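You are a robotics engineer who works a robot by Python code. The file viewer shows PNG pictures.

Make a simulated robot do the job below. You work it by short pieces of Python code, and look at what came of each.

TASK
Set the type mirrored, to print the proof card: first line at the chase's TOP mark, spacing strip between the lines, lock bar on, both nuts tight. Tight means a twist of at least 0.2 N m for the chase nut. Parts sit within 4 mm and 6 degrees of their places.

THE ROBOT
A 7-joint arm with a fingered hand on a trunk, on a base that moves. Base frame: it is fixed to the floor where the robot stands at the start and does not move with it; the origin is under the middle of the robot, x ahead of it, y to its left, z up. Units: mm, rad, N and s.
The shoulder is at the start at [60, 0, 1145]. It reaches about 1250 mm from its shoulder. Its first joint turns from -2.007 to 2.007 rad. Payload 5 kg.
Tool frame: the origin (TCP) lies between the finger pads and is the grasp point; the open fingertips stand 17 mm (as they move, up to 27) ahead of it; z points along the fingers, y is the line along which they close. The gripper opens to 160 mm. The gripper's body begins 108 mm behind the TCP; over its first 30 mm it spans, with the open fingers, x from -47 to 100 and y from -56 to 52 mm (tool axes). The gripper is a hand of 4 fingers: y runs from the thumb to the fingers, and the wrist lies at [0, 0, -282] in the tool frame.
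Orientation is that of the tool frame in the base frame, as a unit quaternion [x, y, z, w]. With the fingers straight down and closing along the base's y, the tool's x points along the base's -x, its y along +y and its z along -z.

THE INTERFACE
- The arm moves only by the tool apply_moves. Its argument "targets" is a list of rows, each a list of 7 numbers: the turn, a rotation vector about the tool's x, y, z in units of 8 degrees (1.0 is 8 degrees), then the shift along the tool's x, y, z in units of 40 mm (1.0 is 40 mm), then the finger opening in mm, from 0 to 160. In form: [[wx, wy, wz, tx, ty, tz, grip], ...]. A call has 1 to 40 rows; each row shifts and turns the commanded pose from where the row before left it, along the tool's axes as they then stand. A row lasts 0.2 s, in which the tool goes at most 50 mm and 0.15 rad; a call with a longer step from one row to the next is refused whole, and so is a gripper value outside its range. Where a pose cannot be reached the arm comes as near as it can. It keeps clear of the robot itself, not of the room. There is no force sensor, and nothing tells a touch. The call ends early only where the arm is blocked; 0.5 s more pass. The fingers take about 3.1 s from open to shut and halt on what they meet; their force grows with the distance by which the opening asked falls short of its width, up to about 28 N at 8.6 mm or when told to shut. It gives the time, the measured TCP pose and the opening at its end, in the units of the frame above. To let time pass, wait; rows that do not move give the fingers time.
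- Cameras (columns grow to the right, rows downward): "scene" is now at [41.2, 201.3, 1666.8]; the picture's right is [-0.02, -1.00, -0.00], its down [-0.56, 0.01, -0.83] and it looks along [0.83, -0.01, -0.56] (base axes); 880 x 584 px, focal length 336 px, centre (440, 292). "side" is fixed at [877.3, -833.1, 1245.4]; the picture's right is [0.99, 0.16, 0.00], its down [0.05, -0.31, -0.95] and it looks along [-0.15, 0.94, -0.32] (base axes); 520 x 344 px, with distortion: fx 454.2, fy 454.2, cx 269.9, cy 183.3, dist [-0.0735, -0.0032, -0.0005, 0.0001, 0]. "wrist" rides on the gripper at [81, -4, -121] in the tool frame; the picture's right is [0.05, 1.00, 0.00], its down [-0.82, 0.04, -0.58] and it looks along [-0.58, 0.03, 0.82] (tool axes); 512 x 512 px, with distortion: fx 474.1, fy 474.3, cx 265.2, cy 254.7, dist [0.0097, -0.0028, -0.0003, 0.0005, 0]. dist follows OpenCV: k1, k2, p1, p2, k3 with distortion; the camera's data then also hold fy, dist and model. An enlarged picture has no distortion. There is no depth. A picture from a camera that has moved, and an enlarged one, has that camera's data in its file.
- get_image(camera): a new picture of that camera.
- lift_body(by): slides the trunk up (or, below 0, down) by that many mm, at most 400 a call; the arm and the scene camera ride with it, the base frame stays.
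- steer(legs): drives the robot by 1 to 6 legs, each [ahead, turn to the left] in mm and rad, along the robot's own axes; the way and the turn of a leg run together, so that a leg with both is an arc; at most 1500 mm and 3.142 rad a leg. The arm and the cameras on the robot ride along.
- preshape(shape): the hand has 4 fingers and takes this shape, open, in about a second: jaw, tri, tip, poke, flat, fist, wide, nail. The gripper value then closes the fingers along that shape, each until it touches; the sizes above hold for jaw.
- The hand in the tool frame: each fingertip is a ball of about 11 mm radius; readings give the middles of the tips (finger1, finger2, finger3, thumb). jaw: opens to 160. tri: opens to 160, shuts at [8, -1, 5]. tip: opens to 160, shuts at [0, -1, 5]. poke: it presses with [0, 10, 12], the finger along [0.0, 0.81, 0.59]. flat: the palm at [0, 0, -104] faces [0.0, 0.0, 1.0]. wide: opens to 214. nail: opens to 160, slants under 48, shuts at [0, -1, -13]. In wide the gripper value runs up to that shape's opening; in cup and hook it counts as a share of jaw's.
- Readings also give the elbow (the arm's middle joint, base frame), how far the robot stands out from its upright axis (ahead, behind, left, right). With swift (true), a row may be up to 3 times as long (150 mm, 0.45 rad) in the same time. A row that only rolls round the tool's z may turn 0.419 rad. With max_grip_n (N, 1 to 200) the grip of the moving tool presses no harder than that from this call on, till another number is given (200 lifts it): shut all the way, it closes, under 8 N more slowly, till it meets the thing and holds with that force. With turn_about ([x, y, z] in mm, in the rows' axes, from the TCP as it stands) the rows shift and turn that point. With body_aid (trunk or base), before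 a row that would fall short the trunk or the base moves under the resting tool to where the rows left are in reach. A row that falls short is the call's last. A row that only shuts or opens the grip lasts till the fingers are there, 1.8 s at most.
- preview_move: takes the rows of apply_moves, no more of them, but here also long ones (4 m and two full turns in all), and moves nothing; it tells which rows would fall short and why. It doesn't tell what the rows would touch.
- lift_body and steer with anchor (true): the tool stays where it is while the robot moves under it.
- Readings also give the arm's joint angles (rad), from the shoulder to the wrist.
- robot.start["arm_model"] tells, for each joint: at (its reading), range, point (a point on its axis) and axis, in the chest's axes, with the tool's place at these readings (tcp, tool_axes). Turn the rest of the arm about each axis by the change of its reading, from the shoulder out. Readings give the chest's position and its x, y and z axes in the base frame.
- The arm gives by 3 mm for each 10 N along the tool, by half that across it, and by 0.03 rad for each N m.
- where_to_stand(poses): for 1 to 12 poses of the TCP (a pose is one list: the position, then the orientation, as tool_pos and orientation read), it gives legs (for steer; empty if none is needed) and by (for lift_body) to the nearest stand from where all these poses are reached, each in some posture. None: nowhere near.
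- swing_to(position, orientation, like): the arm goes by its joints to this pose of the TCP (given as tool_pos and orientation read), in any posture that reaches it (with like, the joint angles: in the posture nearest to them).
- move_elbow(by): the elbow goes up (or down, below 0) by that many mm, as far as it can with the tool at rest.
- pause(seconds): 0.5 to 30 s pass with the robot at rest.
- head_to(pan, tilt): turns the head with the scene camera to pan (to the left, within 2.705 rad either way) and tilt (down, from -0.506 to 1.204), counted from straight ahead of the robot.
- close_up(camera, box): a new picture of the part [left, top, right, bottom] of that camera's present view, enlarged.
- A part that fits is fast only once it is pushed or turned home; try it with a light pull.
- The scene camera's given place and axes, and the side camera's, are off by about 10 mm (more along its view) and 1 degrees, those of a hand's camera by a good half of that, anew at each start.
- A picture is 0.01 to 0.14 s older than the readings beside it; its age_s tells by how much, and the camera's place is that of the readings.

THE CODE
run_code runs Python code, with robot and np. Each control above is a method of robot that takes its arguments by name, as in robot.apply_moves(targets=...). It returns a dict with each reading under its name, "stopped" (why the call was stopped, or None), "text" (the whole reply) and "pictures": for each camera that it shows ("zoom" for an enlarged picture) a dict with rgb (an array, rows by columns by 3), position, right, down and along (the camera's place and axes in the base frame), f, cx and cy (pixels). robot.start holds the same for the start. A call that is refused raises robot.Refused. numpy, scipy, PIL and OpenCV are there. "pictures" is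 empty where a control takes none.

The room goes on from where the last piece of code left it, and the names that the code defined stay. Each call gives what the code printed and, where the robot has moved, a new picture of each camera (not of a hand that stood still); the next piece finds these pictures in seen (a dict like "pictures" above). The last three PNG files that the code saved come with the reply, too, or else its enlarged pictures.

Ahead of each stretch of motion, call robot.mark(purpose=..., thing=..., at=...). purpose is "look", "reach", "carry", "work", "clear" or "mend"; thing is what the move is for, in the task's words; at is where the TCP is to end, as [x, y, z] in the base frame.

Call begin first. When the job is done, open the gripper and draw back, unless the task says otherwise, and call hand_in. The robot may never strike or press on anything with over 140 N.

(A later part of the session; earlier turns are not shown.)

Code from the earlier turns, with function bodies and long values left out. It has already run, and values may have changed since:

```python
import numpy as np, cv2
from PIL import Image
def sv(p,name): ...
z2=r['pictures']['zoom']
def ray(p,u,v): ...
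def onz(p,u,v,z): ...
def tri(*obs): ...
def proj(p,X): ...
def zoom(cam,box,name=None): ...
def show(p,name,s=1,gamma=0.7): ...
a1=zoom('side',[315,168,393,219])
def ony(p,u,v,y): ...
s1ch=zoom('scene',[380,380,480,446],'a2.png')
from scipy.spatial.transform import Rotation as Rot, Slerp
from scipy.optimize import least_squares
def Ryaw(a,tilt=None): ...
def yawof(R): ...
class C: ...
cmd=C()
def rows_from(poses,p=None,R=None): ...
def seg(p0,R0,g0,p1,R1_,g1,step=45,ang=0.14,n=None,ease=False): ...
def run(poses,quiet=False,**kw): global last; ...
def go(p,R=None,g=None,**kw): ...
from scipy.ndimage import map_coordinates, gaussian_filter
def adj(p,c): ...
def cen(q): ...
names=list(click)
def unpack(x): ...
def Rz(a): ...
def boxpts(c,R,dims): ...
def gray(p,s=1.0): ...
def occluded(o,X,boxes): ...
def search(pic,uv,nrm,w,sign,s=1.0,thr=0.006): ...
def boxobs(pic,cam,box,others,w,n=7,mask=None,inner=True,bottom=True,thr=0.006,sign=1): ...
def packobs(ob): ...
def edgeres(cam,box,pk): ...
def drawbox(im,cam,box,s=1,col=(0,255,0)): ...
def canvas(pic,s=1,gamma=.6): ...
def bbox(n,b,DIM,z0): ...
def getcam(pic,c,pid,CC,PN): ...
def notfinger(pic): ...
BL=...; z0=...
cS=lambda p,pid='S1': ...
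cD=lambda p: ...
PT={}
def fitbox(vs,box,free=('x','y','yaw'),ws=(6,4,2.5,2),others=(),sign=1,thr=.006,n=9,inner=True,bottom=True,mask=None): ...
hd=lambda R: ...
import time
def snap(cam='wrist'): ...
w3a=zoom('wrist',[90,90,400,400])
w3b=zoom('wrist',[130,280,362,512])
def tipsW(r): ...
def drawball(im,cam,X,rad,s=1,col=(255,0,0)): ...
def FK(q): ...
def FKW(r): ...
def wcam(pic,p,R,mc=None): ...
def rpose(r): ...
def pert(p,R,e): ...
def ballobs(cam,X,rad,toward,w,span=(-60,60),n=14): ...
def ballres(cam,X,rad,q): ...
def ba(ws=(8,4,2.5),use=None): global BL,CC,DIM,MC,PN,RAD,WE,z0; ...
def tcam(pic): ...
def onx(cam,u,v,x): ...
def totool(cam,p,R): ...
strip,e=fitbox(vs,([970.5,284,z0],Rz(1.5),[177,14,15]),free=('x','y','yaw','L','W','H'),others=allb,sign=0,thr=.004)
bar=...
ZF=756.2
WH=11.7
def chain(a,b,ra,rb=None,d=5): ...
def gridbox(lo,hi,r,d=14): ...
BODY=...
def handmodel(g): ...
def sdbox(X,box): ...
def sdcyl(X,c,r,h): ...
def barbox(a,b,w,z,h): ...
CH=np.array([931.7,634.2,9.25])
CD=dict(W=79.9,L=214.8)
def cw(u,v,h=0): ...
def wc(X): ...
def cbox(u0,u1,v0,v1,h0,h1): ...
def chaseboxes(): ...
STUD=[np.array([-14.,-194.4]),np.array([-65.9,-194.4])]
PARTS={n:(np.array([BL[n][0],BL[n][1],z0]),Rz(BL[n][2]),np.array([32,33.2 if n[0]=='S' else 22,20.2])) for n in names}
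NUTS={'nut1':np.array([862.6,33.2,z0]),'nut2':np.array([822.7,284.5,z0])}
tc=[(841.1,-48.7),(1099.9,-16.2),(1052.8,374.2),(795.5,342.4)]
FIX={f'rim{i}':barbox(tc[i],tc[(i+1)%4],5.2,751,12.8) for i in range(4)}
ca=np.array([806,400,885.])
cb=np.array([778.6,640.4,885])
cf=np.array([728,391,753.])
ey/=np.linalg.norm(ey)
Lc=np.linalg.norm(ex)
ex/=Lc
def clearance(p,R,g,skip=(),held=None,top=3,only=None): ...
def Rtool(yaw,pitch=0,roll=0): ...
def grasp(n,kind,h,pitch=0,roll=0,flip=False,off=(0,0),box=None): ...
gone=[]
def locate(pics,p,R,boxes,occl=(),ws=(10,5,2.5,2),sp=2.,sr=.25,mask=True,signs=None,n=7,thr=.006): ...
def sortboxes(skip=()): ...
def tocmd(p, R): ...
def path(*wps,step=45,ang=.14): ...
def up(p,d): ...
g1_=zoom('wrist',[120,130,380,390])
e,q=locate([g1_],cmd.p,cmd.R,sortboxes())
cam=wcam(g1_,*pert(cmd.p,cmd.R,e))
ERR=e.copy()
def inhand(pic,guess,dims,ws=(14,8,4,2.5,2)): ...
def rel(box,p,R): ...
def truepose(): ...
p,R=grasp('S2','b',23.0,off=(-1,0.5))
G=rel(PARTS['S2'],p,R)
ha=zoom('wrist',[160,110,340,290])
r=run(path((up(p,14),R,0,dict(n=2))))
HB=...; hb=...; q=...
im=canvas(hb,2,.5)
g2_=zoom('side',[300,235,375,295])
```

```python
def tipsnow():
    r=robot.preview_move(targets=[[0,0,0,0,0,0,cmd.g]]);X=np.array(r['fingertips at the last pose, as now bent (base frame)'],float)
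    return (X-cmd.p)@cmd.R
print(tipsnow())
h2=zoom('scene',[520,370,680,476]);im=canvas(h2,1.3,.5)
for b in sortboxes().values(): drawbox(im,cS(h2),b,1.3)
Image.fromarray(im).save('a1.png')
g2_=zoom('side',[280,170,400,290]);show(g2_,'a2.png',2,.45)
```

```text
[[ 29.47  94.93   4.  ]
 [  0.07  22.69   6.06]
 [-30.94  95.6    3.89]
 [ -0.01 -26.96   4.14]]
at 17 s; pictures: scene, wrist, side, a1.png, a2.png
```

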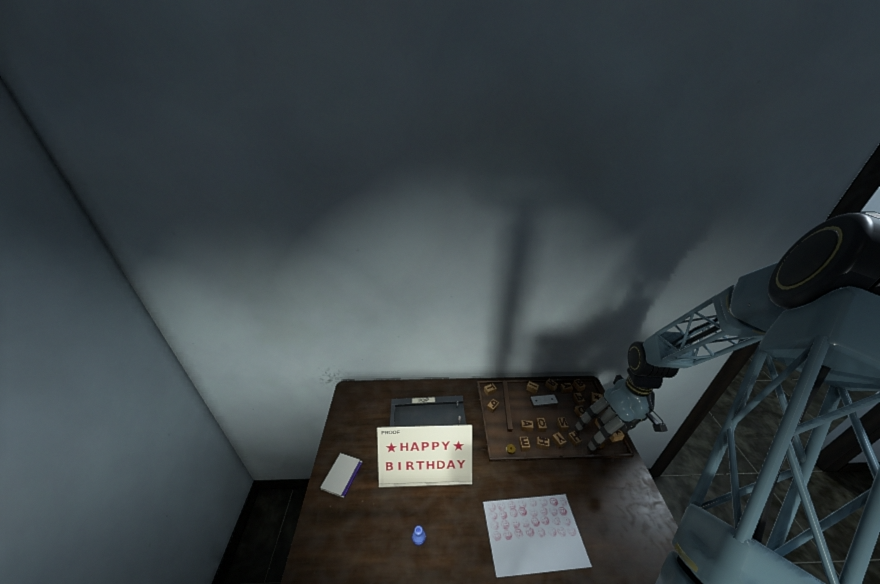

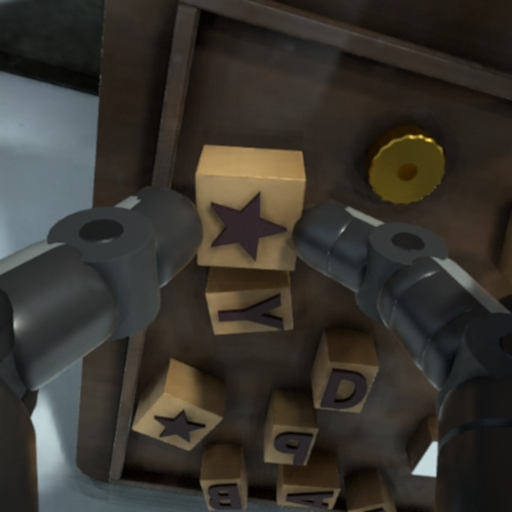

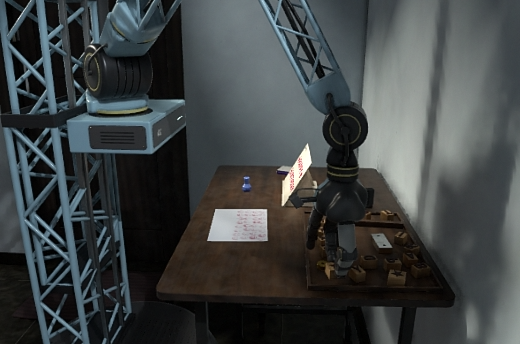

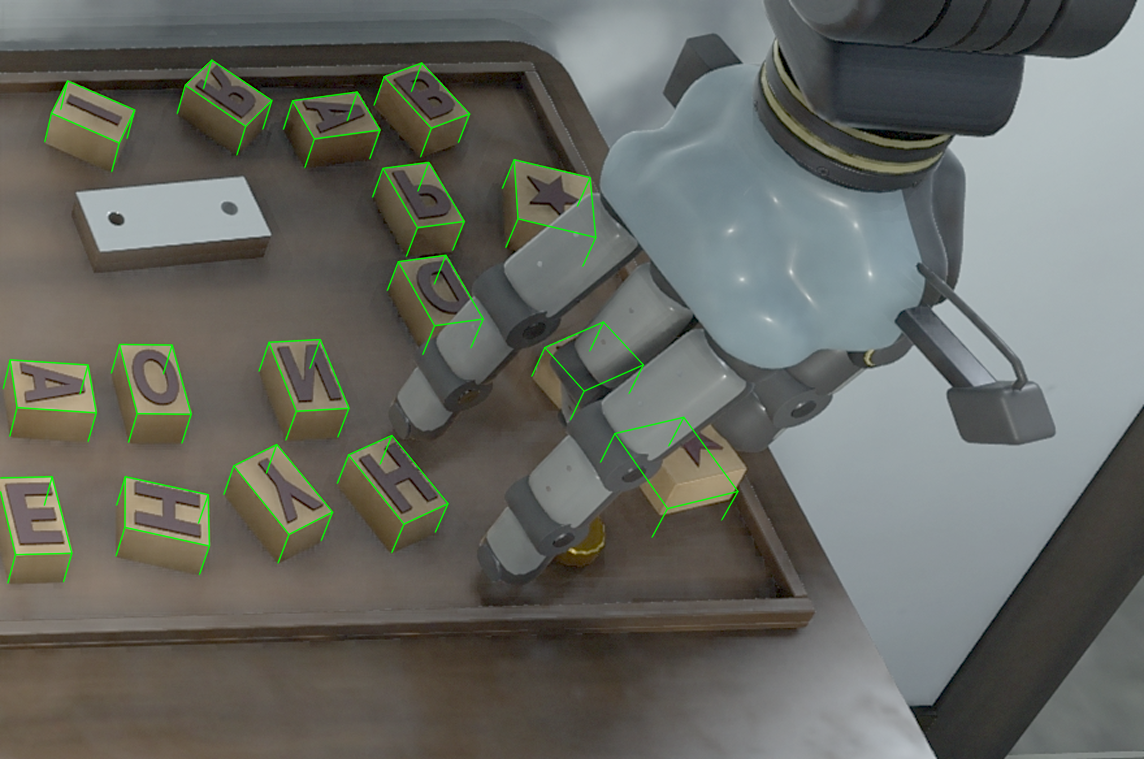

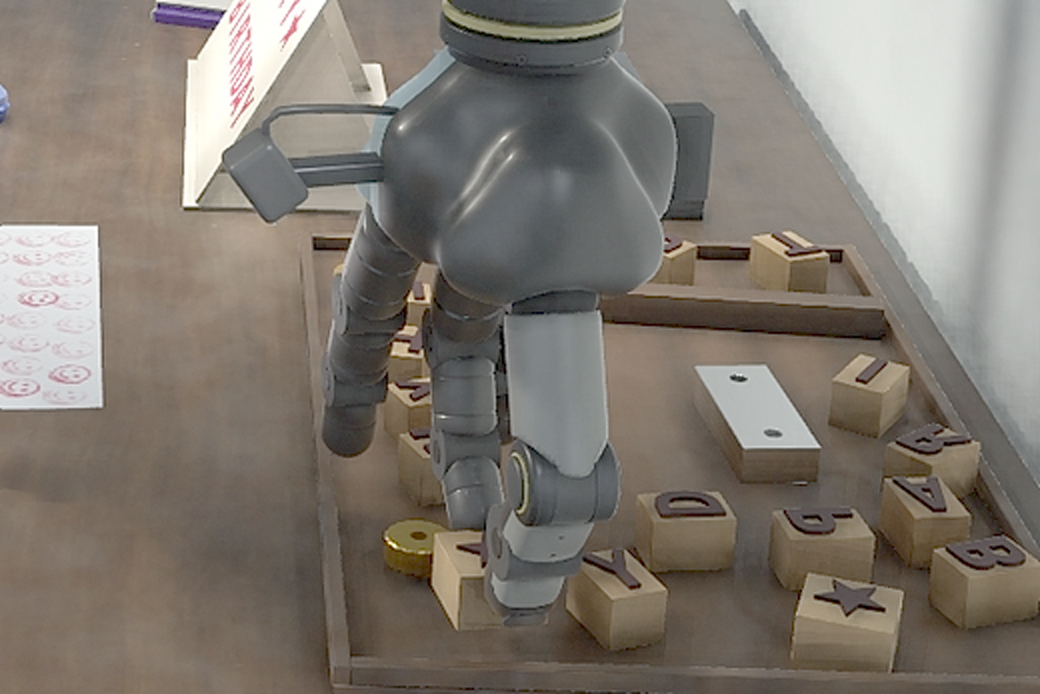

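```python
def topose(k): return np.array(k[:3],float),Rtool(*k[3:6])
def tokey(p,R,near=0):
    y=yawof(R)
    s=least_squares(lambda x:Rot.from_matrix(Rtool(*x).T@R).as_rotvec(),[y,0,0]).x
    s[0]+=360*np.round((near-s[0])/360);return np.r_[p,s]
YAW=108.6
def here(): return tokey(*truepose(),near=YAW)
def flow(keys,g,v=46,w=.142,blend=30,slow=(.45,.3)):
    """rows through the corner poses keys (x,y,z,yaw,pitch,roll), corners rounded, eased at both ends"""
    K=[here()]+[np.array(k,float) for k in keys]
    def dist(a,b): return max(np.linalg.norm(a[:3]-b[:3])/v,np.radians(np.linalg.norm(a[3:]-b[3:]))/w,1e-9)
    P=[K[0]]
    for i in range(1,len(K)-1):
        a,b,c=K[i-1:i+2];fa=min(.5,blend/v/dist(a,b));fc=min(.5,blend/v/dist(b,c));A=b+(a-b)*fa;B=b+(c-b)*fc
        P+=list(np.linspace(P[-1],A,20)[1:])+[(1-t)**2*A+2*t*(1-t)*b+t*t*B for t in np.linspace(0,1,14)[1:]]
    P+=list(np.linspace(P[-1],K[-1],20)[1:]);P=np.array(P)
    s=np.r_[0,np.cumsum([dist(P[i],P[i+1]) for i in range(len(P)-1)])];L=s[-1]
    n=1
    while True:
        i=np.arange(n);sp=np.minimum(1,np.minimum(slow[0]*(i+1),slow[1]*(n-i)))
        if sp.sum()>=L: break
        n+=1
    ss=np.cumsum(sp)/sp.sum()*L
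    Q=np.stack([np.interp(ss,s,P[:,j]) for j in range(6)],1)
    gs=[g(x/L) if callable(g) else g for x in ss]
    return [(q,gg) for q,gg in zip(Q,gs)]
def check(rows,gw,skip=(),held=None,top=2):
    out={}
    Q=[here()]+[q for q,g in rows]
    for i in range(1,len(Q)):
        for f in (.5,1):
            for d,a,b in clearance(*topose(Q[i-1]+(Q[i]-Q[i-1])*f),gw,skip=list(skip)+['tray','cFLOOR'],held=held,top=6):
                if (a,b) not in out or d<out[(a,b)][0]: out[(a,b)]=(d,i)
    return sorted([(d,a,b,i) for (a,b),(d,i) in out.items()])[:top+4],len(rows)
def doflow(rows,**kw):
    global YAW
    r=run([(*tocmd(*topose(q)),g) for q,g in rows],**kw);YAW=rows[-1][0][3];return r
def prev(rows):
    rr=rows_from([(*tocmd(*topose(q)),g) for q,g in rows]);
    if len(rr)>40:
        rr=rows_from([(*tocmd(*topose(q)),g) for q,g in (rows[1::2]+[rows[-1]])])
    t=robot.preview_move(targets=rr)['text'];return t.split('fingertips at')[0].strip()
def holdpose(HB,foot,heading,near):
    R=Rz(heading)@HB[1].T;return tokey(np.array(foot)-R@HB[0],R,near)
BODY['spare']=np.array(sum([chain([s*30,95,4],[s*30,92,-25],11)+chain([s*30,92,-25],[s*30,76,-62],12) for s in (1,-1)],[]))
kp=holdpose(HB,cw(-17.5,-18,24),CH[2],9);print(kp)
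h=here()
rows=flow([h+[0,0,45,0,0,0],[915,330,845,30,0,0],[kp[0],kp[1]-10,840,*kp[3:]],kp],0)
print(check(rows,28,skip=['S2'],held=HB));print(prev(rows))
```

```text
[918.24 612.54 808.12   9.29  -0.14  -0.58]
([(7.4, 'splay', 'WALL', 19), (12.4, 'held', 'cLEFT', 19), (12.4, 'held', 'cTOP', 19), (17.2, 'spare', 'H1', 1), (17.3, 'held', 'rim0', 1), (20.2, 'held', 'Y1', 1)], 19)
every row is in reach
at 17 s; pictures: scene, wrist, side
```

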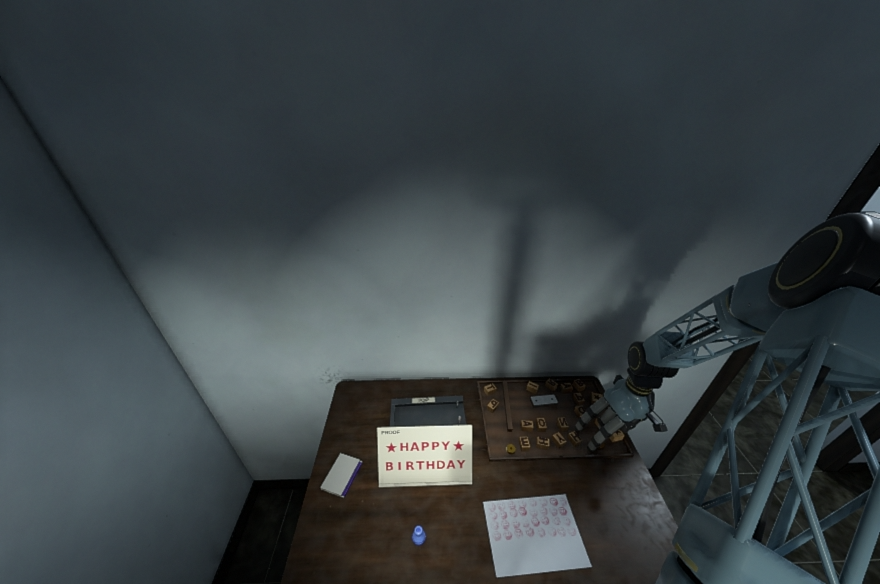

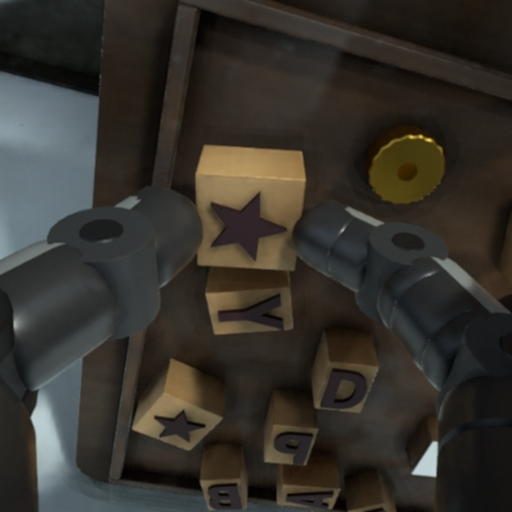

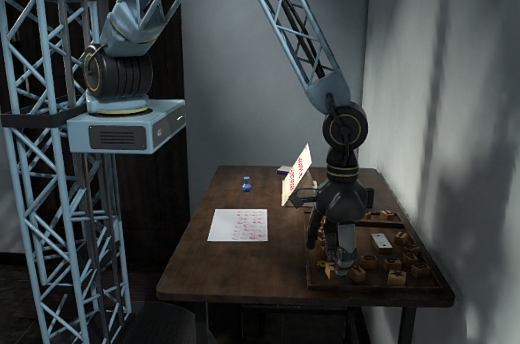

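```python
r=doflow(rows);print(r['fingertips'])
c1=zoom('wrist',[76,40,436,400]);c1pose=(cmd.p.copy(),cmd.R.copy())
hb=zoom('wrist',[160,110,340,290]);HB2,x,q=inhand(hb,HB[:2],HB[2],ws=(8,4,2.5,2));print(x,q)
cam=wcam(c1,*truepose());im=canvas(c1,2,.5)
for b in chaseboxes().values(): drawbox(im,cam,b,2)
Image.fromarray(im).save('a1.png')
```

```text
t 21.2 pos [918.4, 611.7, 809.4] dp [-0.86 -0.43  2.24] dr [-0.07  0.06  0.05] grip 28.2 q [-0.534, 0.86, -0.127, 1.665, 0.171, 0.637, 0.258] stopped None
[[29.6, 95.2, 4.1], [0.8, 23.2, 5.4], [-30.2, 94.8, 3.6], [0.2, -27.4, 3.8]]
[-1.31 -5.25 -0.75 -2.07  0.13  2.63] (32, 0.22)
at 21 s; pictures: scene, wrist, side, a1.png
```

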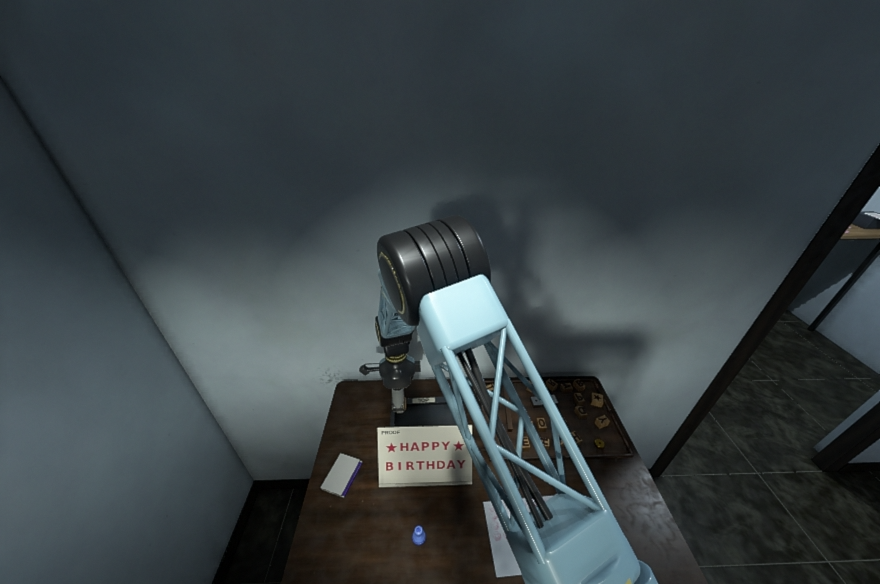

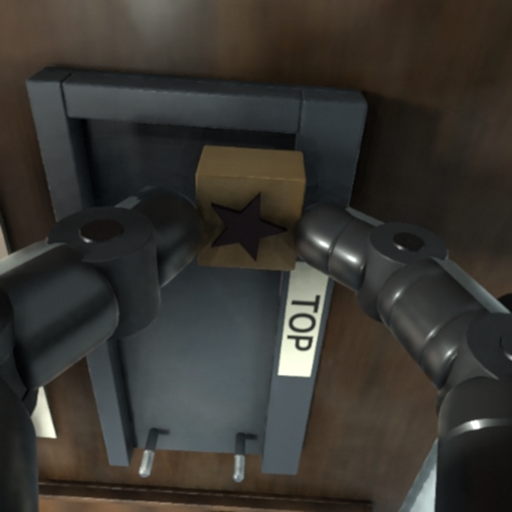

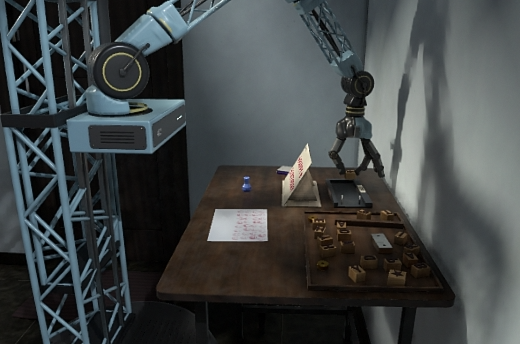

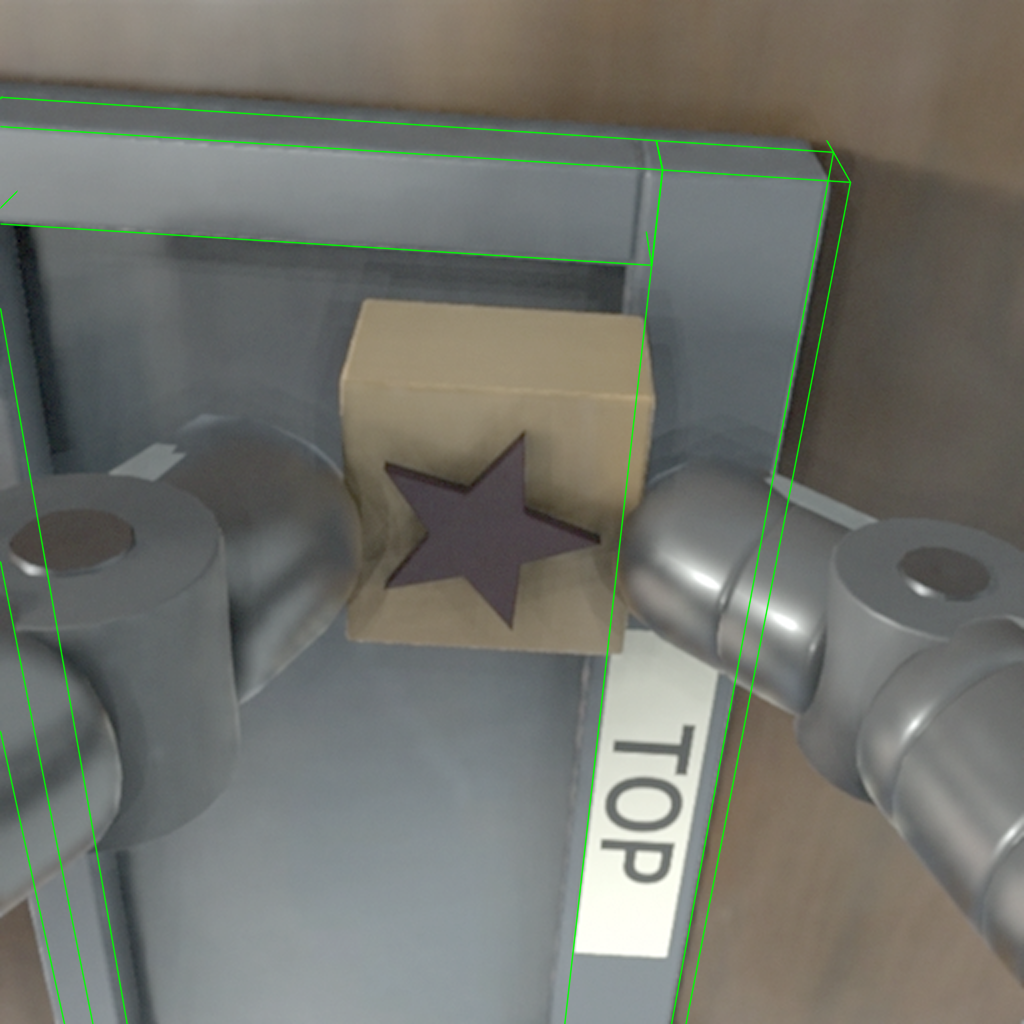

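```python
c2=zoom('wrist',[10,50,270,310]);c3=zoom('wrist',[80,250,342,512]);c4=zoom('wrist',[200,60,400,260])
def handocc(o,X,p,R,g,dil=2.5):
    H=handmodel(g);S=np.concatenate([H['finger'],H['thumb'],H['spare']]);S=S[S[:,3]>1];Cn=p+S[:,:3]@R.T-o
    D=X-o;L=np.linalg.norm(D,axis=1);D=D/L[:,None];t=D@Cn.T;d2=(Cn**2).sum(1)[None]-t*t
    return ((d2<(S[:,3]+dil)[None]**2)&(t<L[:,None]+8)).any(1)
def chans(p,s=1.0):
    if '_c' not in p:
        im=(p['rgb']/255.)**0.6;lum=im.mean(2)
        p['_c']=[gaussian_filter(lum,s),gaussian_filter((im[...,0]-im[...,2])*1.2,s)]
    return p['_c']
def search2(pic,uv,nrm,w,mode,thr=.005):
    t=np.arange(-w,w+.01,.5);tg=np.stack([-nrm[:,1],nrm[:,0]],1);ds=[]
    for g in chans(pic):
        prof=0
        for k in (-3,-1.5,0,1.5,3):
            P=uv[:,None,:]+t[None,:,None]*nrm[:,None,:]+k*tg[:,None,:]
            prof=prof+map_coordinates(g,[P[...,1]-.5,P[...,0]-.5],order=1,mode='nearest')/5
        ds.append(np.gradient(prof,axis=1)*2)
    d=np.hypot(*ds) if mode==0 else (-(ds[0]*.6+ds[1]*1.2) if mode==1 else -ds[0] if mode==2 else np.abs(ds[1]))
    sc=d*np.exp(-.5*(t/(w*.9))**2);j=sc[:,1:-1].argmax(1)+1;i=np.arange(len(uv));a,b,c=d[i,j-1],d[i,j],d[i,j+1];den=a-2*b+c
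    off=np.where(den<-1e-9,.5*(a-c)/np.where(den<-1e-9,den,-1),0).clip(-1,1);H,W=pic['rgb'].shape[:2]
    ok=(b>thr)&(j>1)&(j<len(t)-2)&(uv[:,0]>3)&(uv[:,0]<W-3)&(uv[:,1]>3)&(uv[:,1]<H-3)
    return uv+nrm*(t[j]+off*.5)[:,None],ok,b
def search(pic,uv,nrm,w,sign,s=1.0,thr=.006): return search2(pic,uv,nrm,w,sign,thr)
CP=dict(W=80.,L=214.7,T=21.7,N=11.6,E=11.6,H=11.7,la0=-65.,la1=-135.,lu0=2.,lu1=20.,th=5.)
def chase_edges(P):
    W,L,T,N,E,H=[P[k] for k in 'WLTNEH'];a0,a1_,u0,u1=P['la0'],P['la1'],P['lu0'],P['lu1'];h=H+.3
    # (from,to,mode,toward-bright point or None,n)
    return [((0,-2,H),(0,-L,H),0,None,16),((T,E,H),(T,-L,H),3,None,16),((-W,-2,H),(-W,-L,H),0,None,16),((-W-N,E,H),(-W-N,-L,H),3,None,12),
      ((-W,0,H),(0,0,H),0,None,12),((-W-N,E,-P['th']),(T,E,-P['th']),3,None,10),((0,-L,H),(T,-L,H),3,None,3),((-W-N,-L,H),(-W,-L,H),3,None,2),((-W,-L,0),(0,-L,0),3,None,8),
      ((u0,a0,h),(u0,a1_,h),2,(11,-100,h),8),((u1,a0,h),(u1,a1_,h),2,(11,-100,h),8),((u0,a0,h),(u1,a0,h),2,(11,-100,h),4),((u0,a1_,h),(u1,a1_,h),2,(11,-100,h),4)]
def c2w(X,CHv,zf): return np.array([CHv[0],CHv[1],zf])+np.atleast_2d(X)@Rz(CHv[2]).T
def chase_obs(cam,w,occl=(),hand=None,P=None,CHv=None,zf=None):
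    P=CP if P is None else P;CHv=CH if CHv is None else CHv;zf=ZF if zf is None else zf;out=[];o=cam['position']
    oc=Rz(CHv[2]).T@(o-[CHv[0],CHv[1],zf])
    for k,(a,b,mode,tb,n) in enumerate(chase_edges(P)):
        if k==5 and oc[1]<P['E']+15: continue
        if k==1 and oc[0]>P['T']: continue
        if k==3 and oc[0]<-P['W']-P['N']: continue
        if k in(6,7,8) and oc[1]<-P['L']: continue
        ss=(np.arange(n)+.5)/n*.9+.05;X=c2w(np.array(a)+ss[:,None]*(np.array(b)-a),CHv,zf)
        if (((X-o)@cam['along'])<20).any(): continue
        uv=proj(cam,X);U=proj(cam,c2w([a,b],CHv,zf));e=U[1]-U[0];nr=np.array([-e[1],e[0]])/np.linalg.norm(e)
        if tb is not None and nr@(U.mean(0)-proj(cam,c2w(tb,CHv,zf))[0])<0: nr=-nr
        q,ok,bb=search2(cam,uv,np.tile(nr,(n,1)),w,mode,thr=.004);ok&=~occluded(o,X,occl)
        if hand is not None: ok&=~handocc(o,X,*hand)
        out+=[(k,k,ss[i],q[i],nr) for i in range(n) if ok[i]]
    return packobs(out) if out else None
def chase_res(cam,pk,P=None,CHv=None,zf=None):
    E=chase_edges(CP if P is None else P);A=np.array([e[0] for e in E],float);B=np.array([e[1] for e in E],float);k,_,s,q,nr=pk
    return ((proj(cam,c2w(A[k]+s[:,None]*(B[k]-A[k]),CH if CHv is None else CHv,ZF if zf is None else zf))-q)*nr).sum(1)
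def drawchase(im,cam,s):
    for a,b,*_ in chase_edges(CP):
        U=proj(cam,c2w([a,b],CH,ZF))*s;cv2.line(im,tuple(np.int32((U[0]-.5)*16)),tuple(np.int32((U[1]-.5)*16)),(255,0,0),1,cv2.LINE_AA,4)
    for st in STUD:
        for hh in (0,SH):
            t=np.linspace(0,6.3,20);U=proj(cam,c2w(np.c_[st[0]+3*np.cos(t),st[1]+3*np.sin(t),hh+0*t],CH,ZF))*s;cv2.polylines(im,[np.int32((U-.5)*16)],True,(255,255,0),1,cv2.LINE_AA,4)
SH=27
print([wc(onz(cS(s1ch),*uv,ZF+12)) for uv in ((284,165),(481,156),(482,192),(286,203))])
show(c3,'a1.png',2,.5)
```

```text
[array([ 19.67, -54.21,  12.  ]), array([  18.97, -125.4 ,   12.  ]), array([   3.5, -124.9,   12. ]), array([  3.37, -54.9 ,  12.  ])]
at 21 s; pictures: a1.png
```

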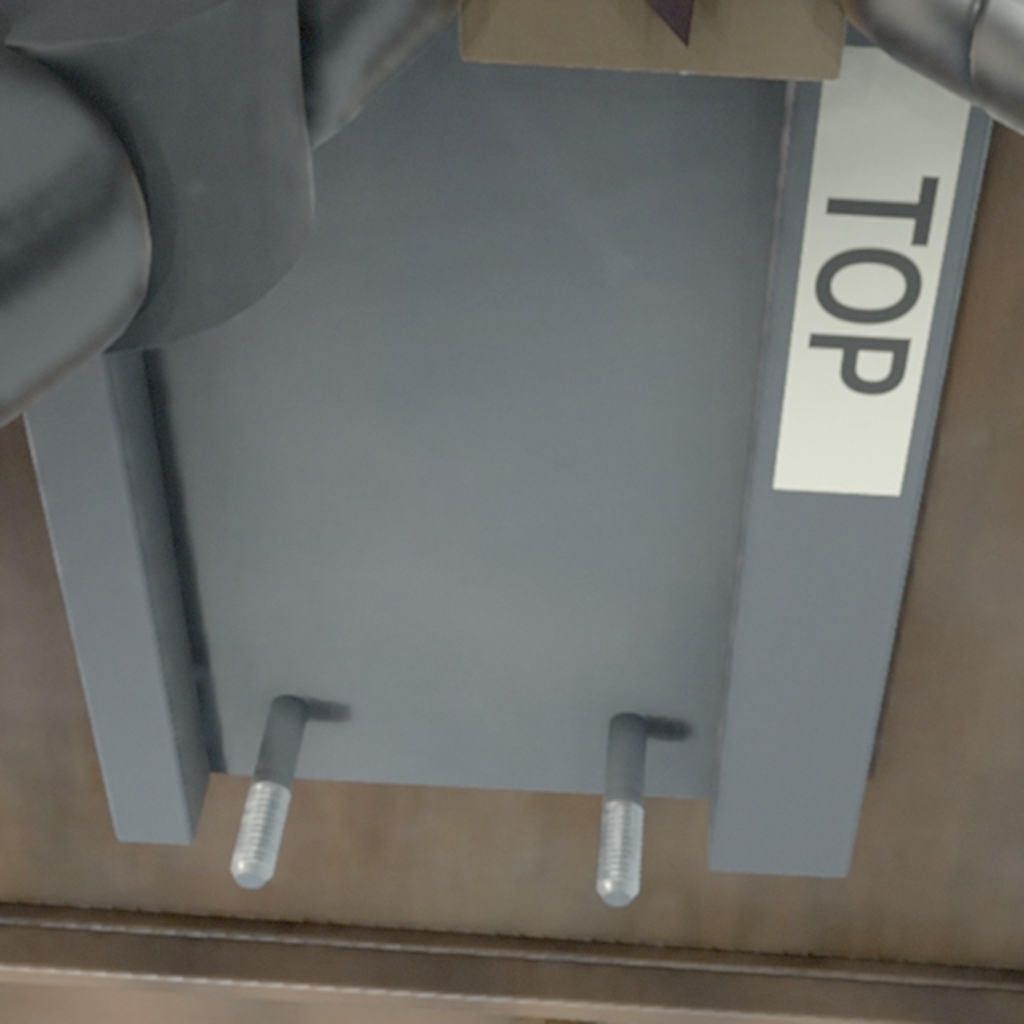

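```python
CP.update(la0=-54.6,la1=-125.,lu0=3.4,lu1=19.3)
pk_=list(CP); rp=rpose(last); Tp=((c1pose[0]+rp[0])/2,c1pose[1])
heldw=lambda p,R,H:(p+R@H[0],R@H[1],H[2])
x=np.r_[CH,ZF,[CP[k] for k in pk_],np.zeros(6),np.zeros(6),STUD[0],STUD[1],28.5]
x[:2]+=Rz(CH[2])[:2,0]*-2.5; x[21:24]=Rz(CH[2])[:,0]*-2.5; x[24:27]=Rz(CH[2])[:,0]*-2.5
def unp(x): return x[:3],x[3],dict(zip(pk_,x[4:15])),x[15:21],x[21:24],x[24:27],x[27:29],x[29:31],x[31]
def shifted(cam,d): q=dict(cam);q['position']=cam['position']+d;return q
for pic in (s1ch,a1,z2): chans(pic)
def camsof(x):
    c,zf,P,e,d1,d2,*_=unp(x);p,R=pert(*Tp,e)
    return [wcam(pic,p,R) for pic in (c1,c2,c3,c4)]+[shifted(cS(s1ch),d1),shifted(cD(a1),d2)],p,R
spts=[(2,0,1,(618/2,893/2)),(2,1,1,(250/2,875/2)),(4,0,1,(682,192)),(4,1,1,(700,321)),(5,0,1,(595/2,368/2)),(5,1,1,(361/2,368/2)),(2,0,0,(628/2,724/2)),(2,1,0,(290/2,706/2)),(5,0,0,(588/2,484/2)),(5,1,0,(355/2,482/2))]
for w in (9,6,4,2.5,2):
    cs,p,R=camsof(x);c,zf,P,*_=unp(x)
    PK=[chase_obs(cam,w if i<4 else min(w,4),[heldw(p,R,HB)] if i<4 else [FIX['card']],(p,R,28) if i<4 else None,P,c,zf) for i,cam in enumerate(cs)]
    def res(x):
        cs,p,R=camsof(x);c,zf,P,e,d1,d2,s1_,s2_,sh=unp(x)
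        out=[chase_res(cam,pk,P,c,zf) for cam,pk in zip(cs,PK) if pk is not None]
        out+=[(proj(cs[i],c2w([*(s1_,s2_)[k],sh*t],c,zf))[0]-uv) for i,k,t,uv in spts]
        return np.concatenate(out+[e/np.array([.1]*3+[.7]*3),d1/1.5,d2/1.5,(x[4:15]-[CP[k] for k in pk_])/1.])
    s=least_squares(res,x,loss='soft_l1',f_scale=.7);x=s.x
c,zf,P,e,d1,d2,s1_,s2_,sh=unp(x);print(len(s.fun),np.median(np.abs(s.fun)),c,zf,{k:round(float(v),2) for k,v in P.items()},e,d1,d2,s1_,s2_,sh)
CH=c.copy();ZF=zf;CP.update(P);STUD=[s1_,s2_];SH=sh;CD.update(W=P['W'],L=P['L']);WH=P['H'];DS1,DS2=d1,d2
cs,p,R=camsof(x)
ims=[]
for cam in (cs[1],cs[2],cs[3]):
    im=canvas(cam,1.25,.5);drawchase(im,cam,1.25);ims.append(im)
def inhand(pic,guess,dims,g,ws=(14,8,4,2.5,2)):
    cam=tcam(pic);c,R=guess[:2];d=np.array(dims,float);top=c+R@[0,0,d[2]];x=np.zeros(6);chans(pic);cam['_c']=pic['_c']
    mk=lambda X,uv:~handocc(cam['position'],X,np.zeros(3),np.eye(3),g,dil=1.5)
    def mkb(x):
        Rn=Rot.from_rotvec(np.radians(x[:3])).as_matrix()@R
        return (top+x[3:]-Rn@[0,0,d[2]],Rn,d)
    for w in ws:
        pk=packobs(boxobs(cam,cam,mkb(x),[],w,n=13,mask=mk,thr=.003))
        s=least_squares(lambda x:np.r_[edgeres(cam,mkb(x),pk),x*.15],x,loss='soft_l1',f_scale=.7);x=s.x
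    return mkb(x),x,(len(s.fun),round(float(np.median(np.abs(s.fun))),2))
HB2,x_,q=inhand(hb,HB,HB[2],28,ws=(8,4,2.5,2));print(x_,q)
im=canvas(hb,1.25,.5);drawbox(im,tcam(hb),HB2,1.25);ims.append(im)
Image.fromarray(np.vstack([np.hstack(ims[:2]),np.hstack(ims[2:])])).save('a1.png')
ERR=np.r_[np.degrees(Rot.from_matrix(R@cmd.R.T).as_rotvec()),p-cmd.p];print(ERR)
```

```text
365 0.2665513694907828 [930.63 632.92   9.07] 755.9058725880361 {'W': 79.94, 'L': 214.57, 'T': 21.81, 'N': 11.39, 'E': 11.81, 'H': 11.84, 'la0': -54.3, 'la1': -124.63, 'lu0': 2.73, 'lu1': 18.94, 'th': 5.06} [-0.22  0.12 -0.01  0.27  0.29  0.36] [-0.19 -0.93 -1.98] [-1.68 -0.49 -0.44] [ -13.8  -194.04] [ -65.8  -194.43] 27.624973253605635
[ 0.    0.05 -0.03 -0.08  0.09 -0.08] (77, 0.31)
[-0.22  0.12 -0.01 -0.16  0.07  1.48]
at 21 s; pictures: a1.png
```

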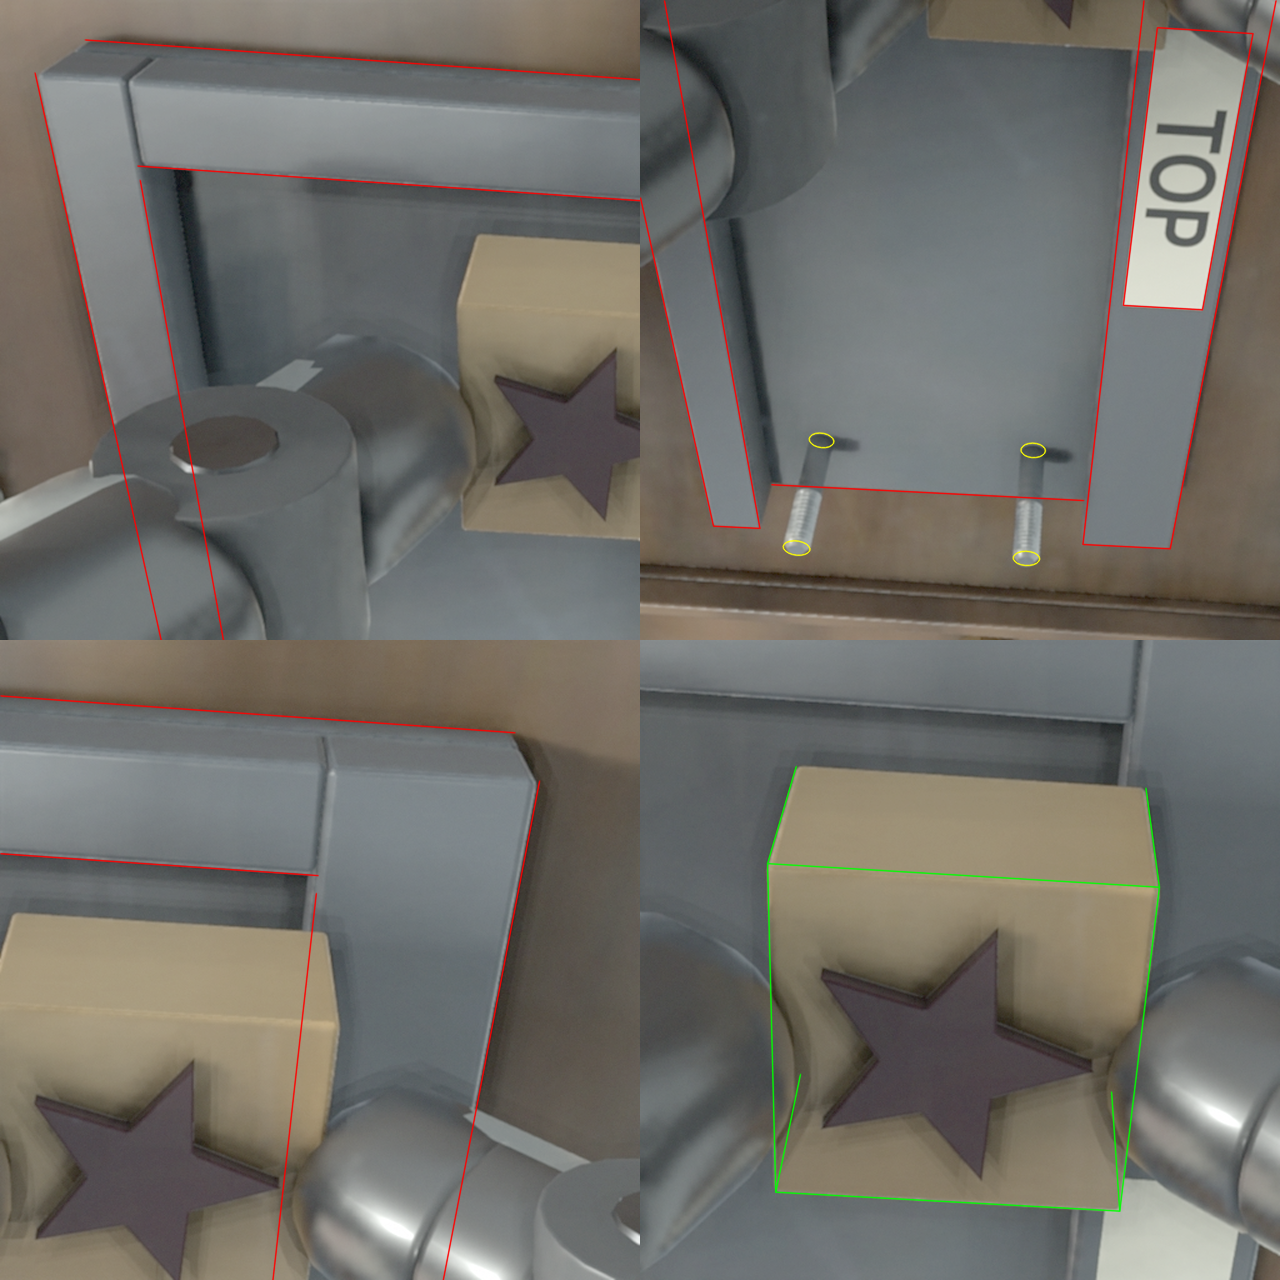

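```python
HB=HB2
INCH={}   # parts already in the chase
def chase_locate(pics,held=None,g=28,ws=(10,5,2.5,2),e0=None,useparts=True):
    e=ERR.copy() if e0 is None else e0;e00=e.copy()
    for pic in pics: chans(pic)
    for w in ws:
        p,R=pert(cmd.p,cmd.R,e);occ=[PARTS[n] for n in INCH]+([heldw(p,R,held)] if held is not None else [])
        PK=[(pic,chase_obs(wcam(pic,p,R),w,occ+[FIX['card']],(p,R,g))) for pic in pics]
        def res(x):
            p,R=pert(cmd.p,cmd.R,x)
            return np.concatenate([chase_res(wcam(pic,p,R),pk) for pic,pk in PK if pk is not None]+[(x-e00)/np.array([.15]*3+[1.5]*3)])
        s=least_squares(res,e,loss='soft_l1',f_scale=.7);e=s.x
    return e,(len(s.fun),round(float(np.median(np.abs(s.fun))),2))
def inchase(box):
    R=Rz(CH[2]).T@box[1];return np.r_[wc(box[0]),hd(R),np.degrees(np.arcsin(R[2,0])),np.degrees(np.arcsin(R[2,1]))]
def lowest(HB,u,v,name,g,near,margin=.6,h0=.3,heading=0):
    for h in np.arange(h0,20,.2):
        k=holdpose(HB,cw(u,v,h),CH[2]+heading,near)
        c=min(clearance(*topose(k),gg,skip=[name,'WALL'],top=1)[0] for gg in g)
        if c[0]>=margin: return k,h,c
k,h,c=lowest(HB,-17.7,-18.2,'S2',(28,37),9);print(k,h,c)
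r=doflow(flow([k],0,v=10,slow=(.6,.5)))
def cpics(): return [zoom('wrist',[10,40,300,330]),zoom('wrist',[190,40,480,330]),zoom('wrist',[110,222,400,512])]
cp=cpics();e,q=chase_locate(cp,HB);print(e,q)
hb=zoom('wrist',[160,110,340,290]);HB2,x_,q=inhand(hb,HB,HB[2],28,ws=(8,4,2.5,2));print(x_,q)
ERR=e;print(inchase(heldw(*truepose(),HB2)))
sd=zoom('side',[310,150,397,208]);show(sd,'a1.png',1.6,.5)
```

```text
[916.83 611.15 786.84   9.08  -0.1   -0.58] 3.1 (0.6, 'finger', 'cTOP')
t 22.3 pos [918.3, 610.4, 786.2] dp [ 1.3  -0.68  0.84] dr [ 0.14  0.13 -0.01] grip 28.0 q [-0.524, 0.892, -0.115, 1.665, 0.182, 0.604, 0.255] stopped None
[-0.01  0.47 -0.2   1.64  0.13  1.45] (115, 0.22)
[-0.03  0.12 -0.11 -0.03 -0.13 -0.02] (60, 0.13)
[-16.18 -18.29   3.1   -0.09  -0.28   0.38]
at 22 s; pictures: scene, wrist, side, a1.png
```

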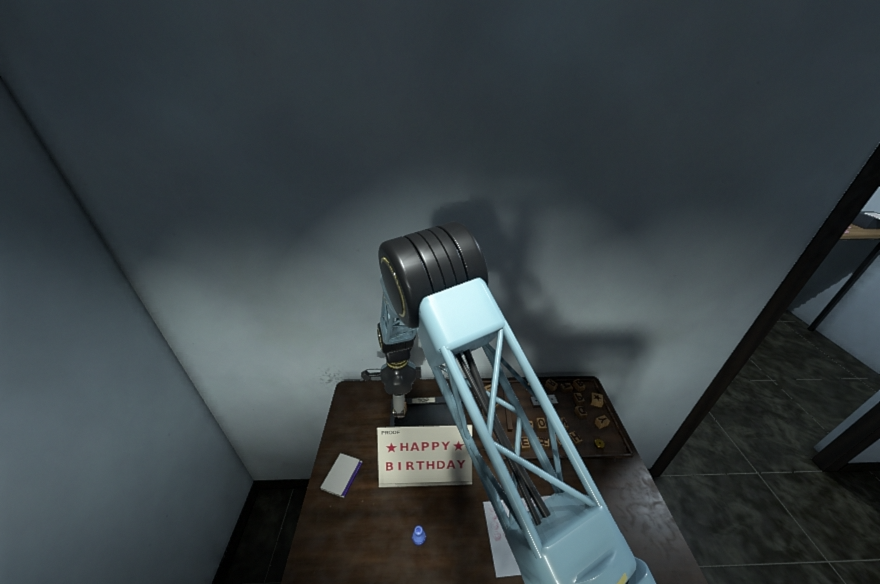

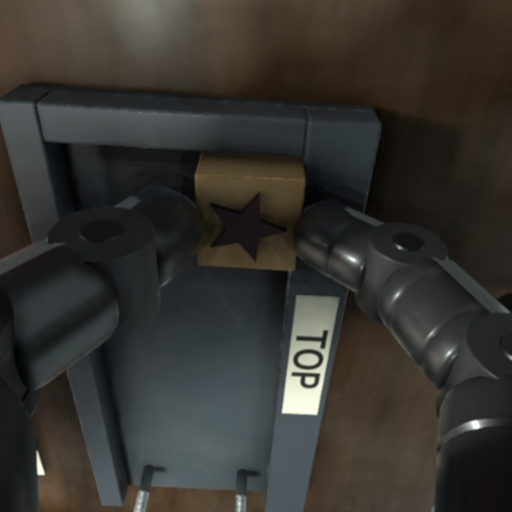

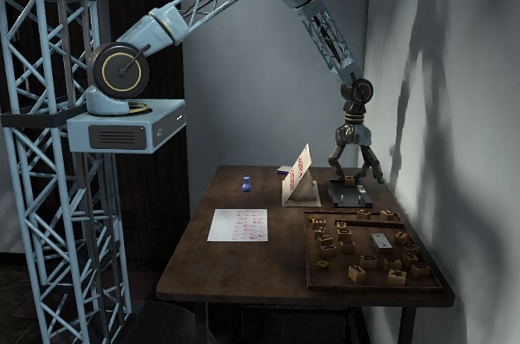

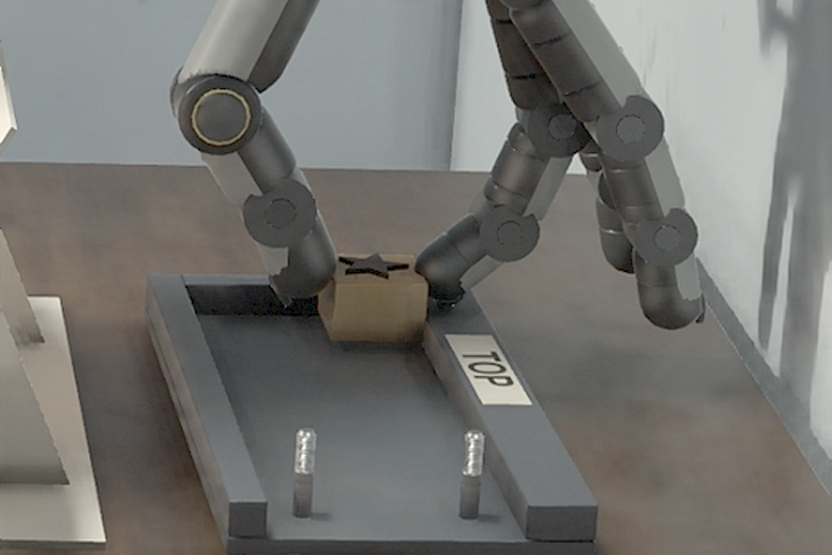

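```python
robot.mark(purpose='clear',thing='star sort',at=[float(v) for v in cmd.p+[0,0,45]])
r=run([(cmd.p,cmd.R,38)]);print(r['fingertips'],tipsnow() if 0 else '')
def placed(name,guess,pic,p,R,g,free=('x','y','yaw'),ws=(12,6,3,2)):
    cam=wcam(pic,p,R);chans(pic);cam['_c']=pic['_c']
    oth=[PARTS[n] for n in INCH if n!=name]+[b for k,b in chaseboxes().items() if k!='cFLOOR']
    oth=[(c,Rb,d-[0,0,1.5]) if i>=len(oth)-3 else (c,Rb,d) for i,(c,Rb,d) in enumerate(oth)]
    return fitbox([cam],guess,free=free,ws=ws,others=oth,n=11,thr=.003,mask=lambda X,uv:~handocc(cam['position'],X,p,R,g,1.5))
cp=cpics();e,q=chase_locate(cp,HB,38);print(e,q);ERR=e
hb=zoom('wrist',[160,110,340,290])
b,q=placed('S2',(cw(-16.3,-18.3),Rz(CH[2]),HB[2]),hb,*truepose(),38,free=('x','y','z','yaw','rx','ry'));print(inchase(b),q)
```

```text
t 23.6 pos [918.1, 610.7, 785.8] dp [ 1.1  -0.38  0.44] dr [ 0.14  0.13 -0.17] grip 39.9 q [-0.524, 0.892, -0.115, 1.665, 0.182, 0.602, 0.255] stopped None
[[29.6, 95.2, 4.1], [-0.5, 26.9, 4.7], [-30.2, 94.8, 3.6], [0.0, -32.4, 3.6]] 
[ 0.    0.48 -0.25  1.44  0.54  0.94] (114, 0.23)
[-17.12 -18.71   0.49   0.2   -0.25  -0.13] (64, 0.42)
at 24 s; pictures: scene, wrist, side, 089_zoom.png, 090_zoom.png, 091_zoom.png
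```

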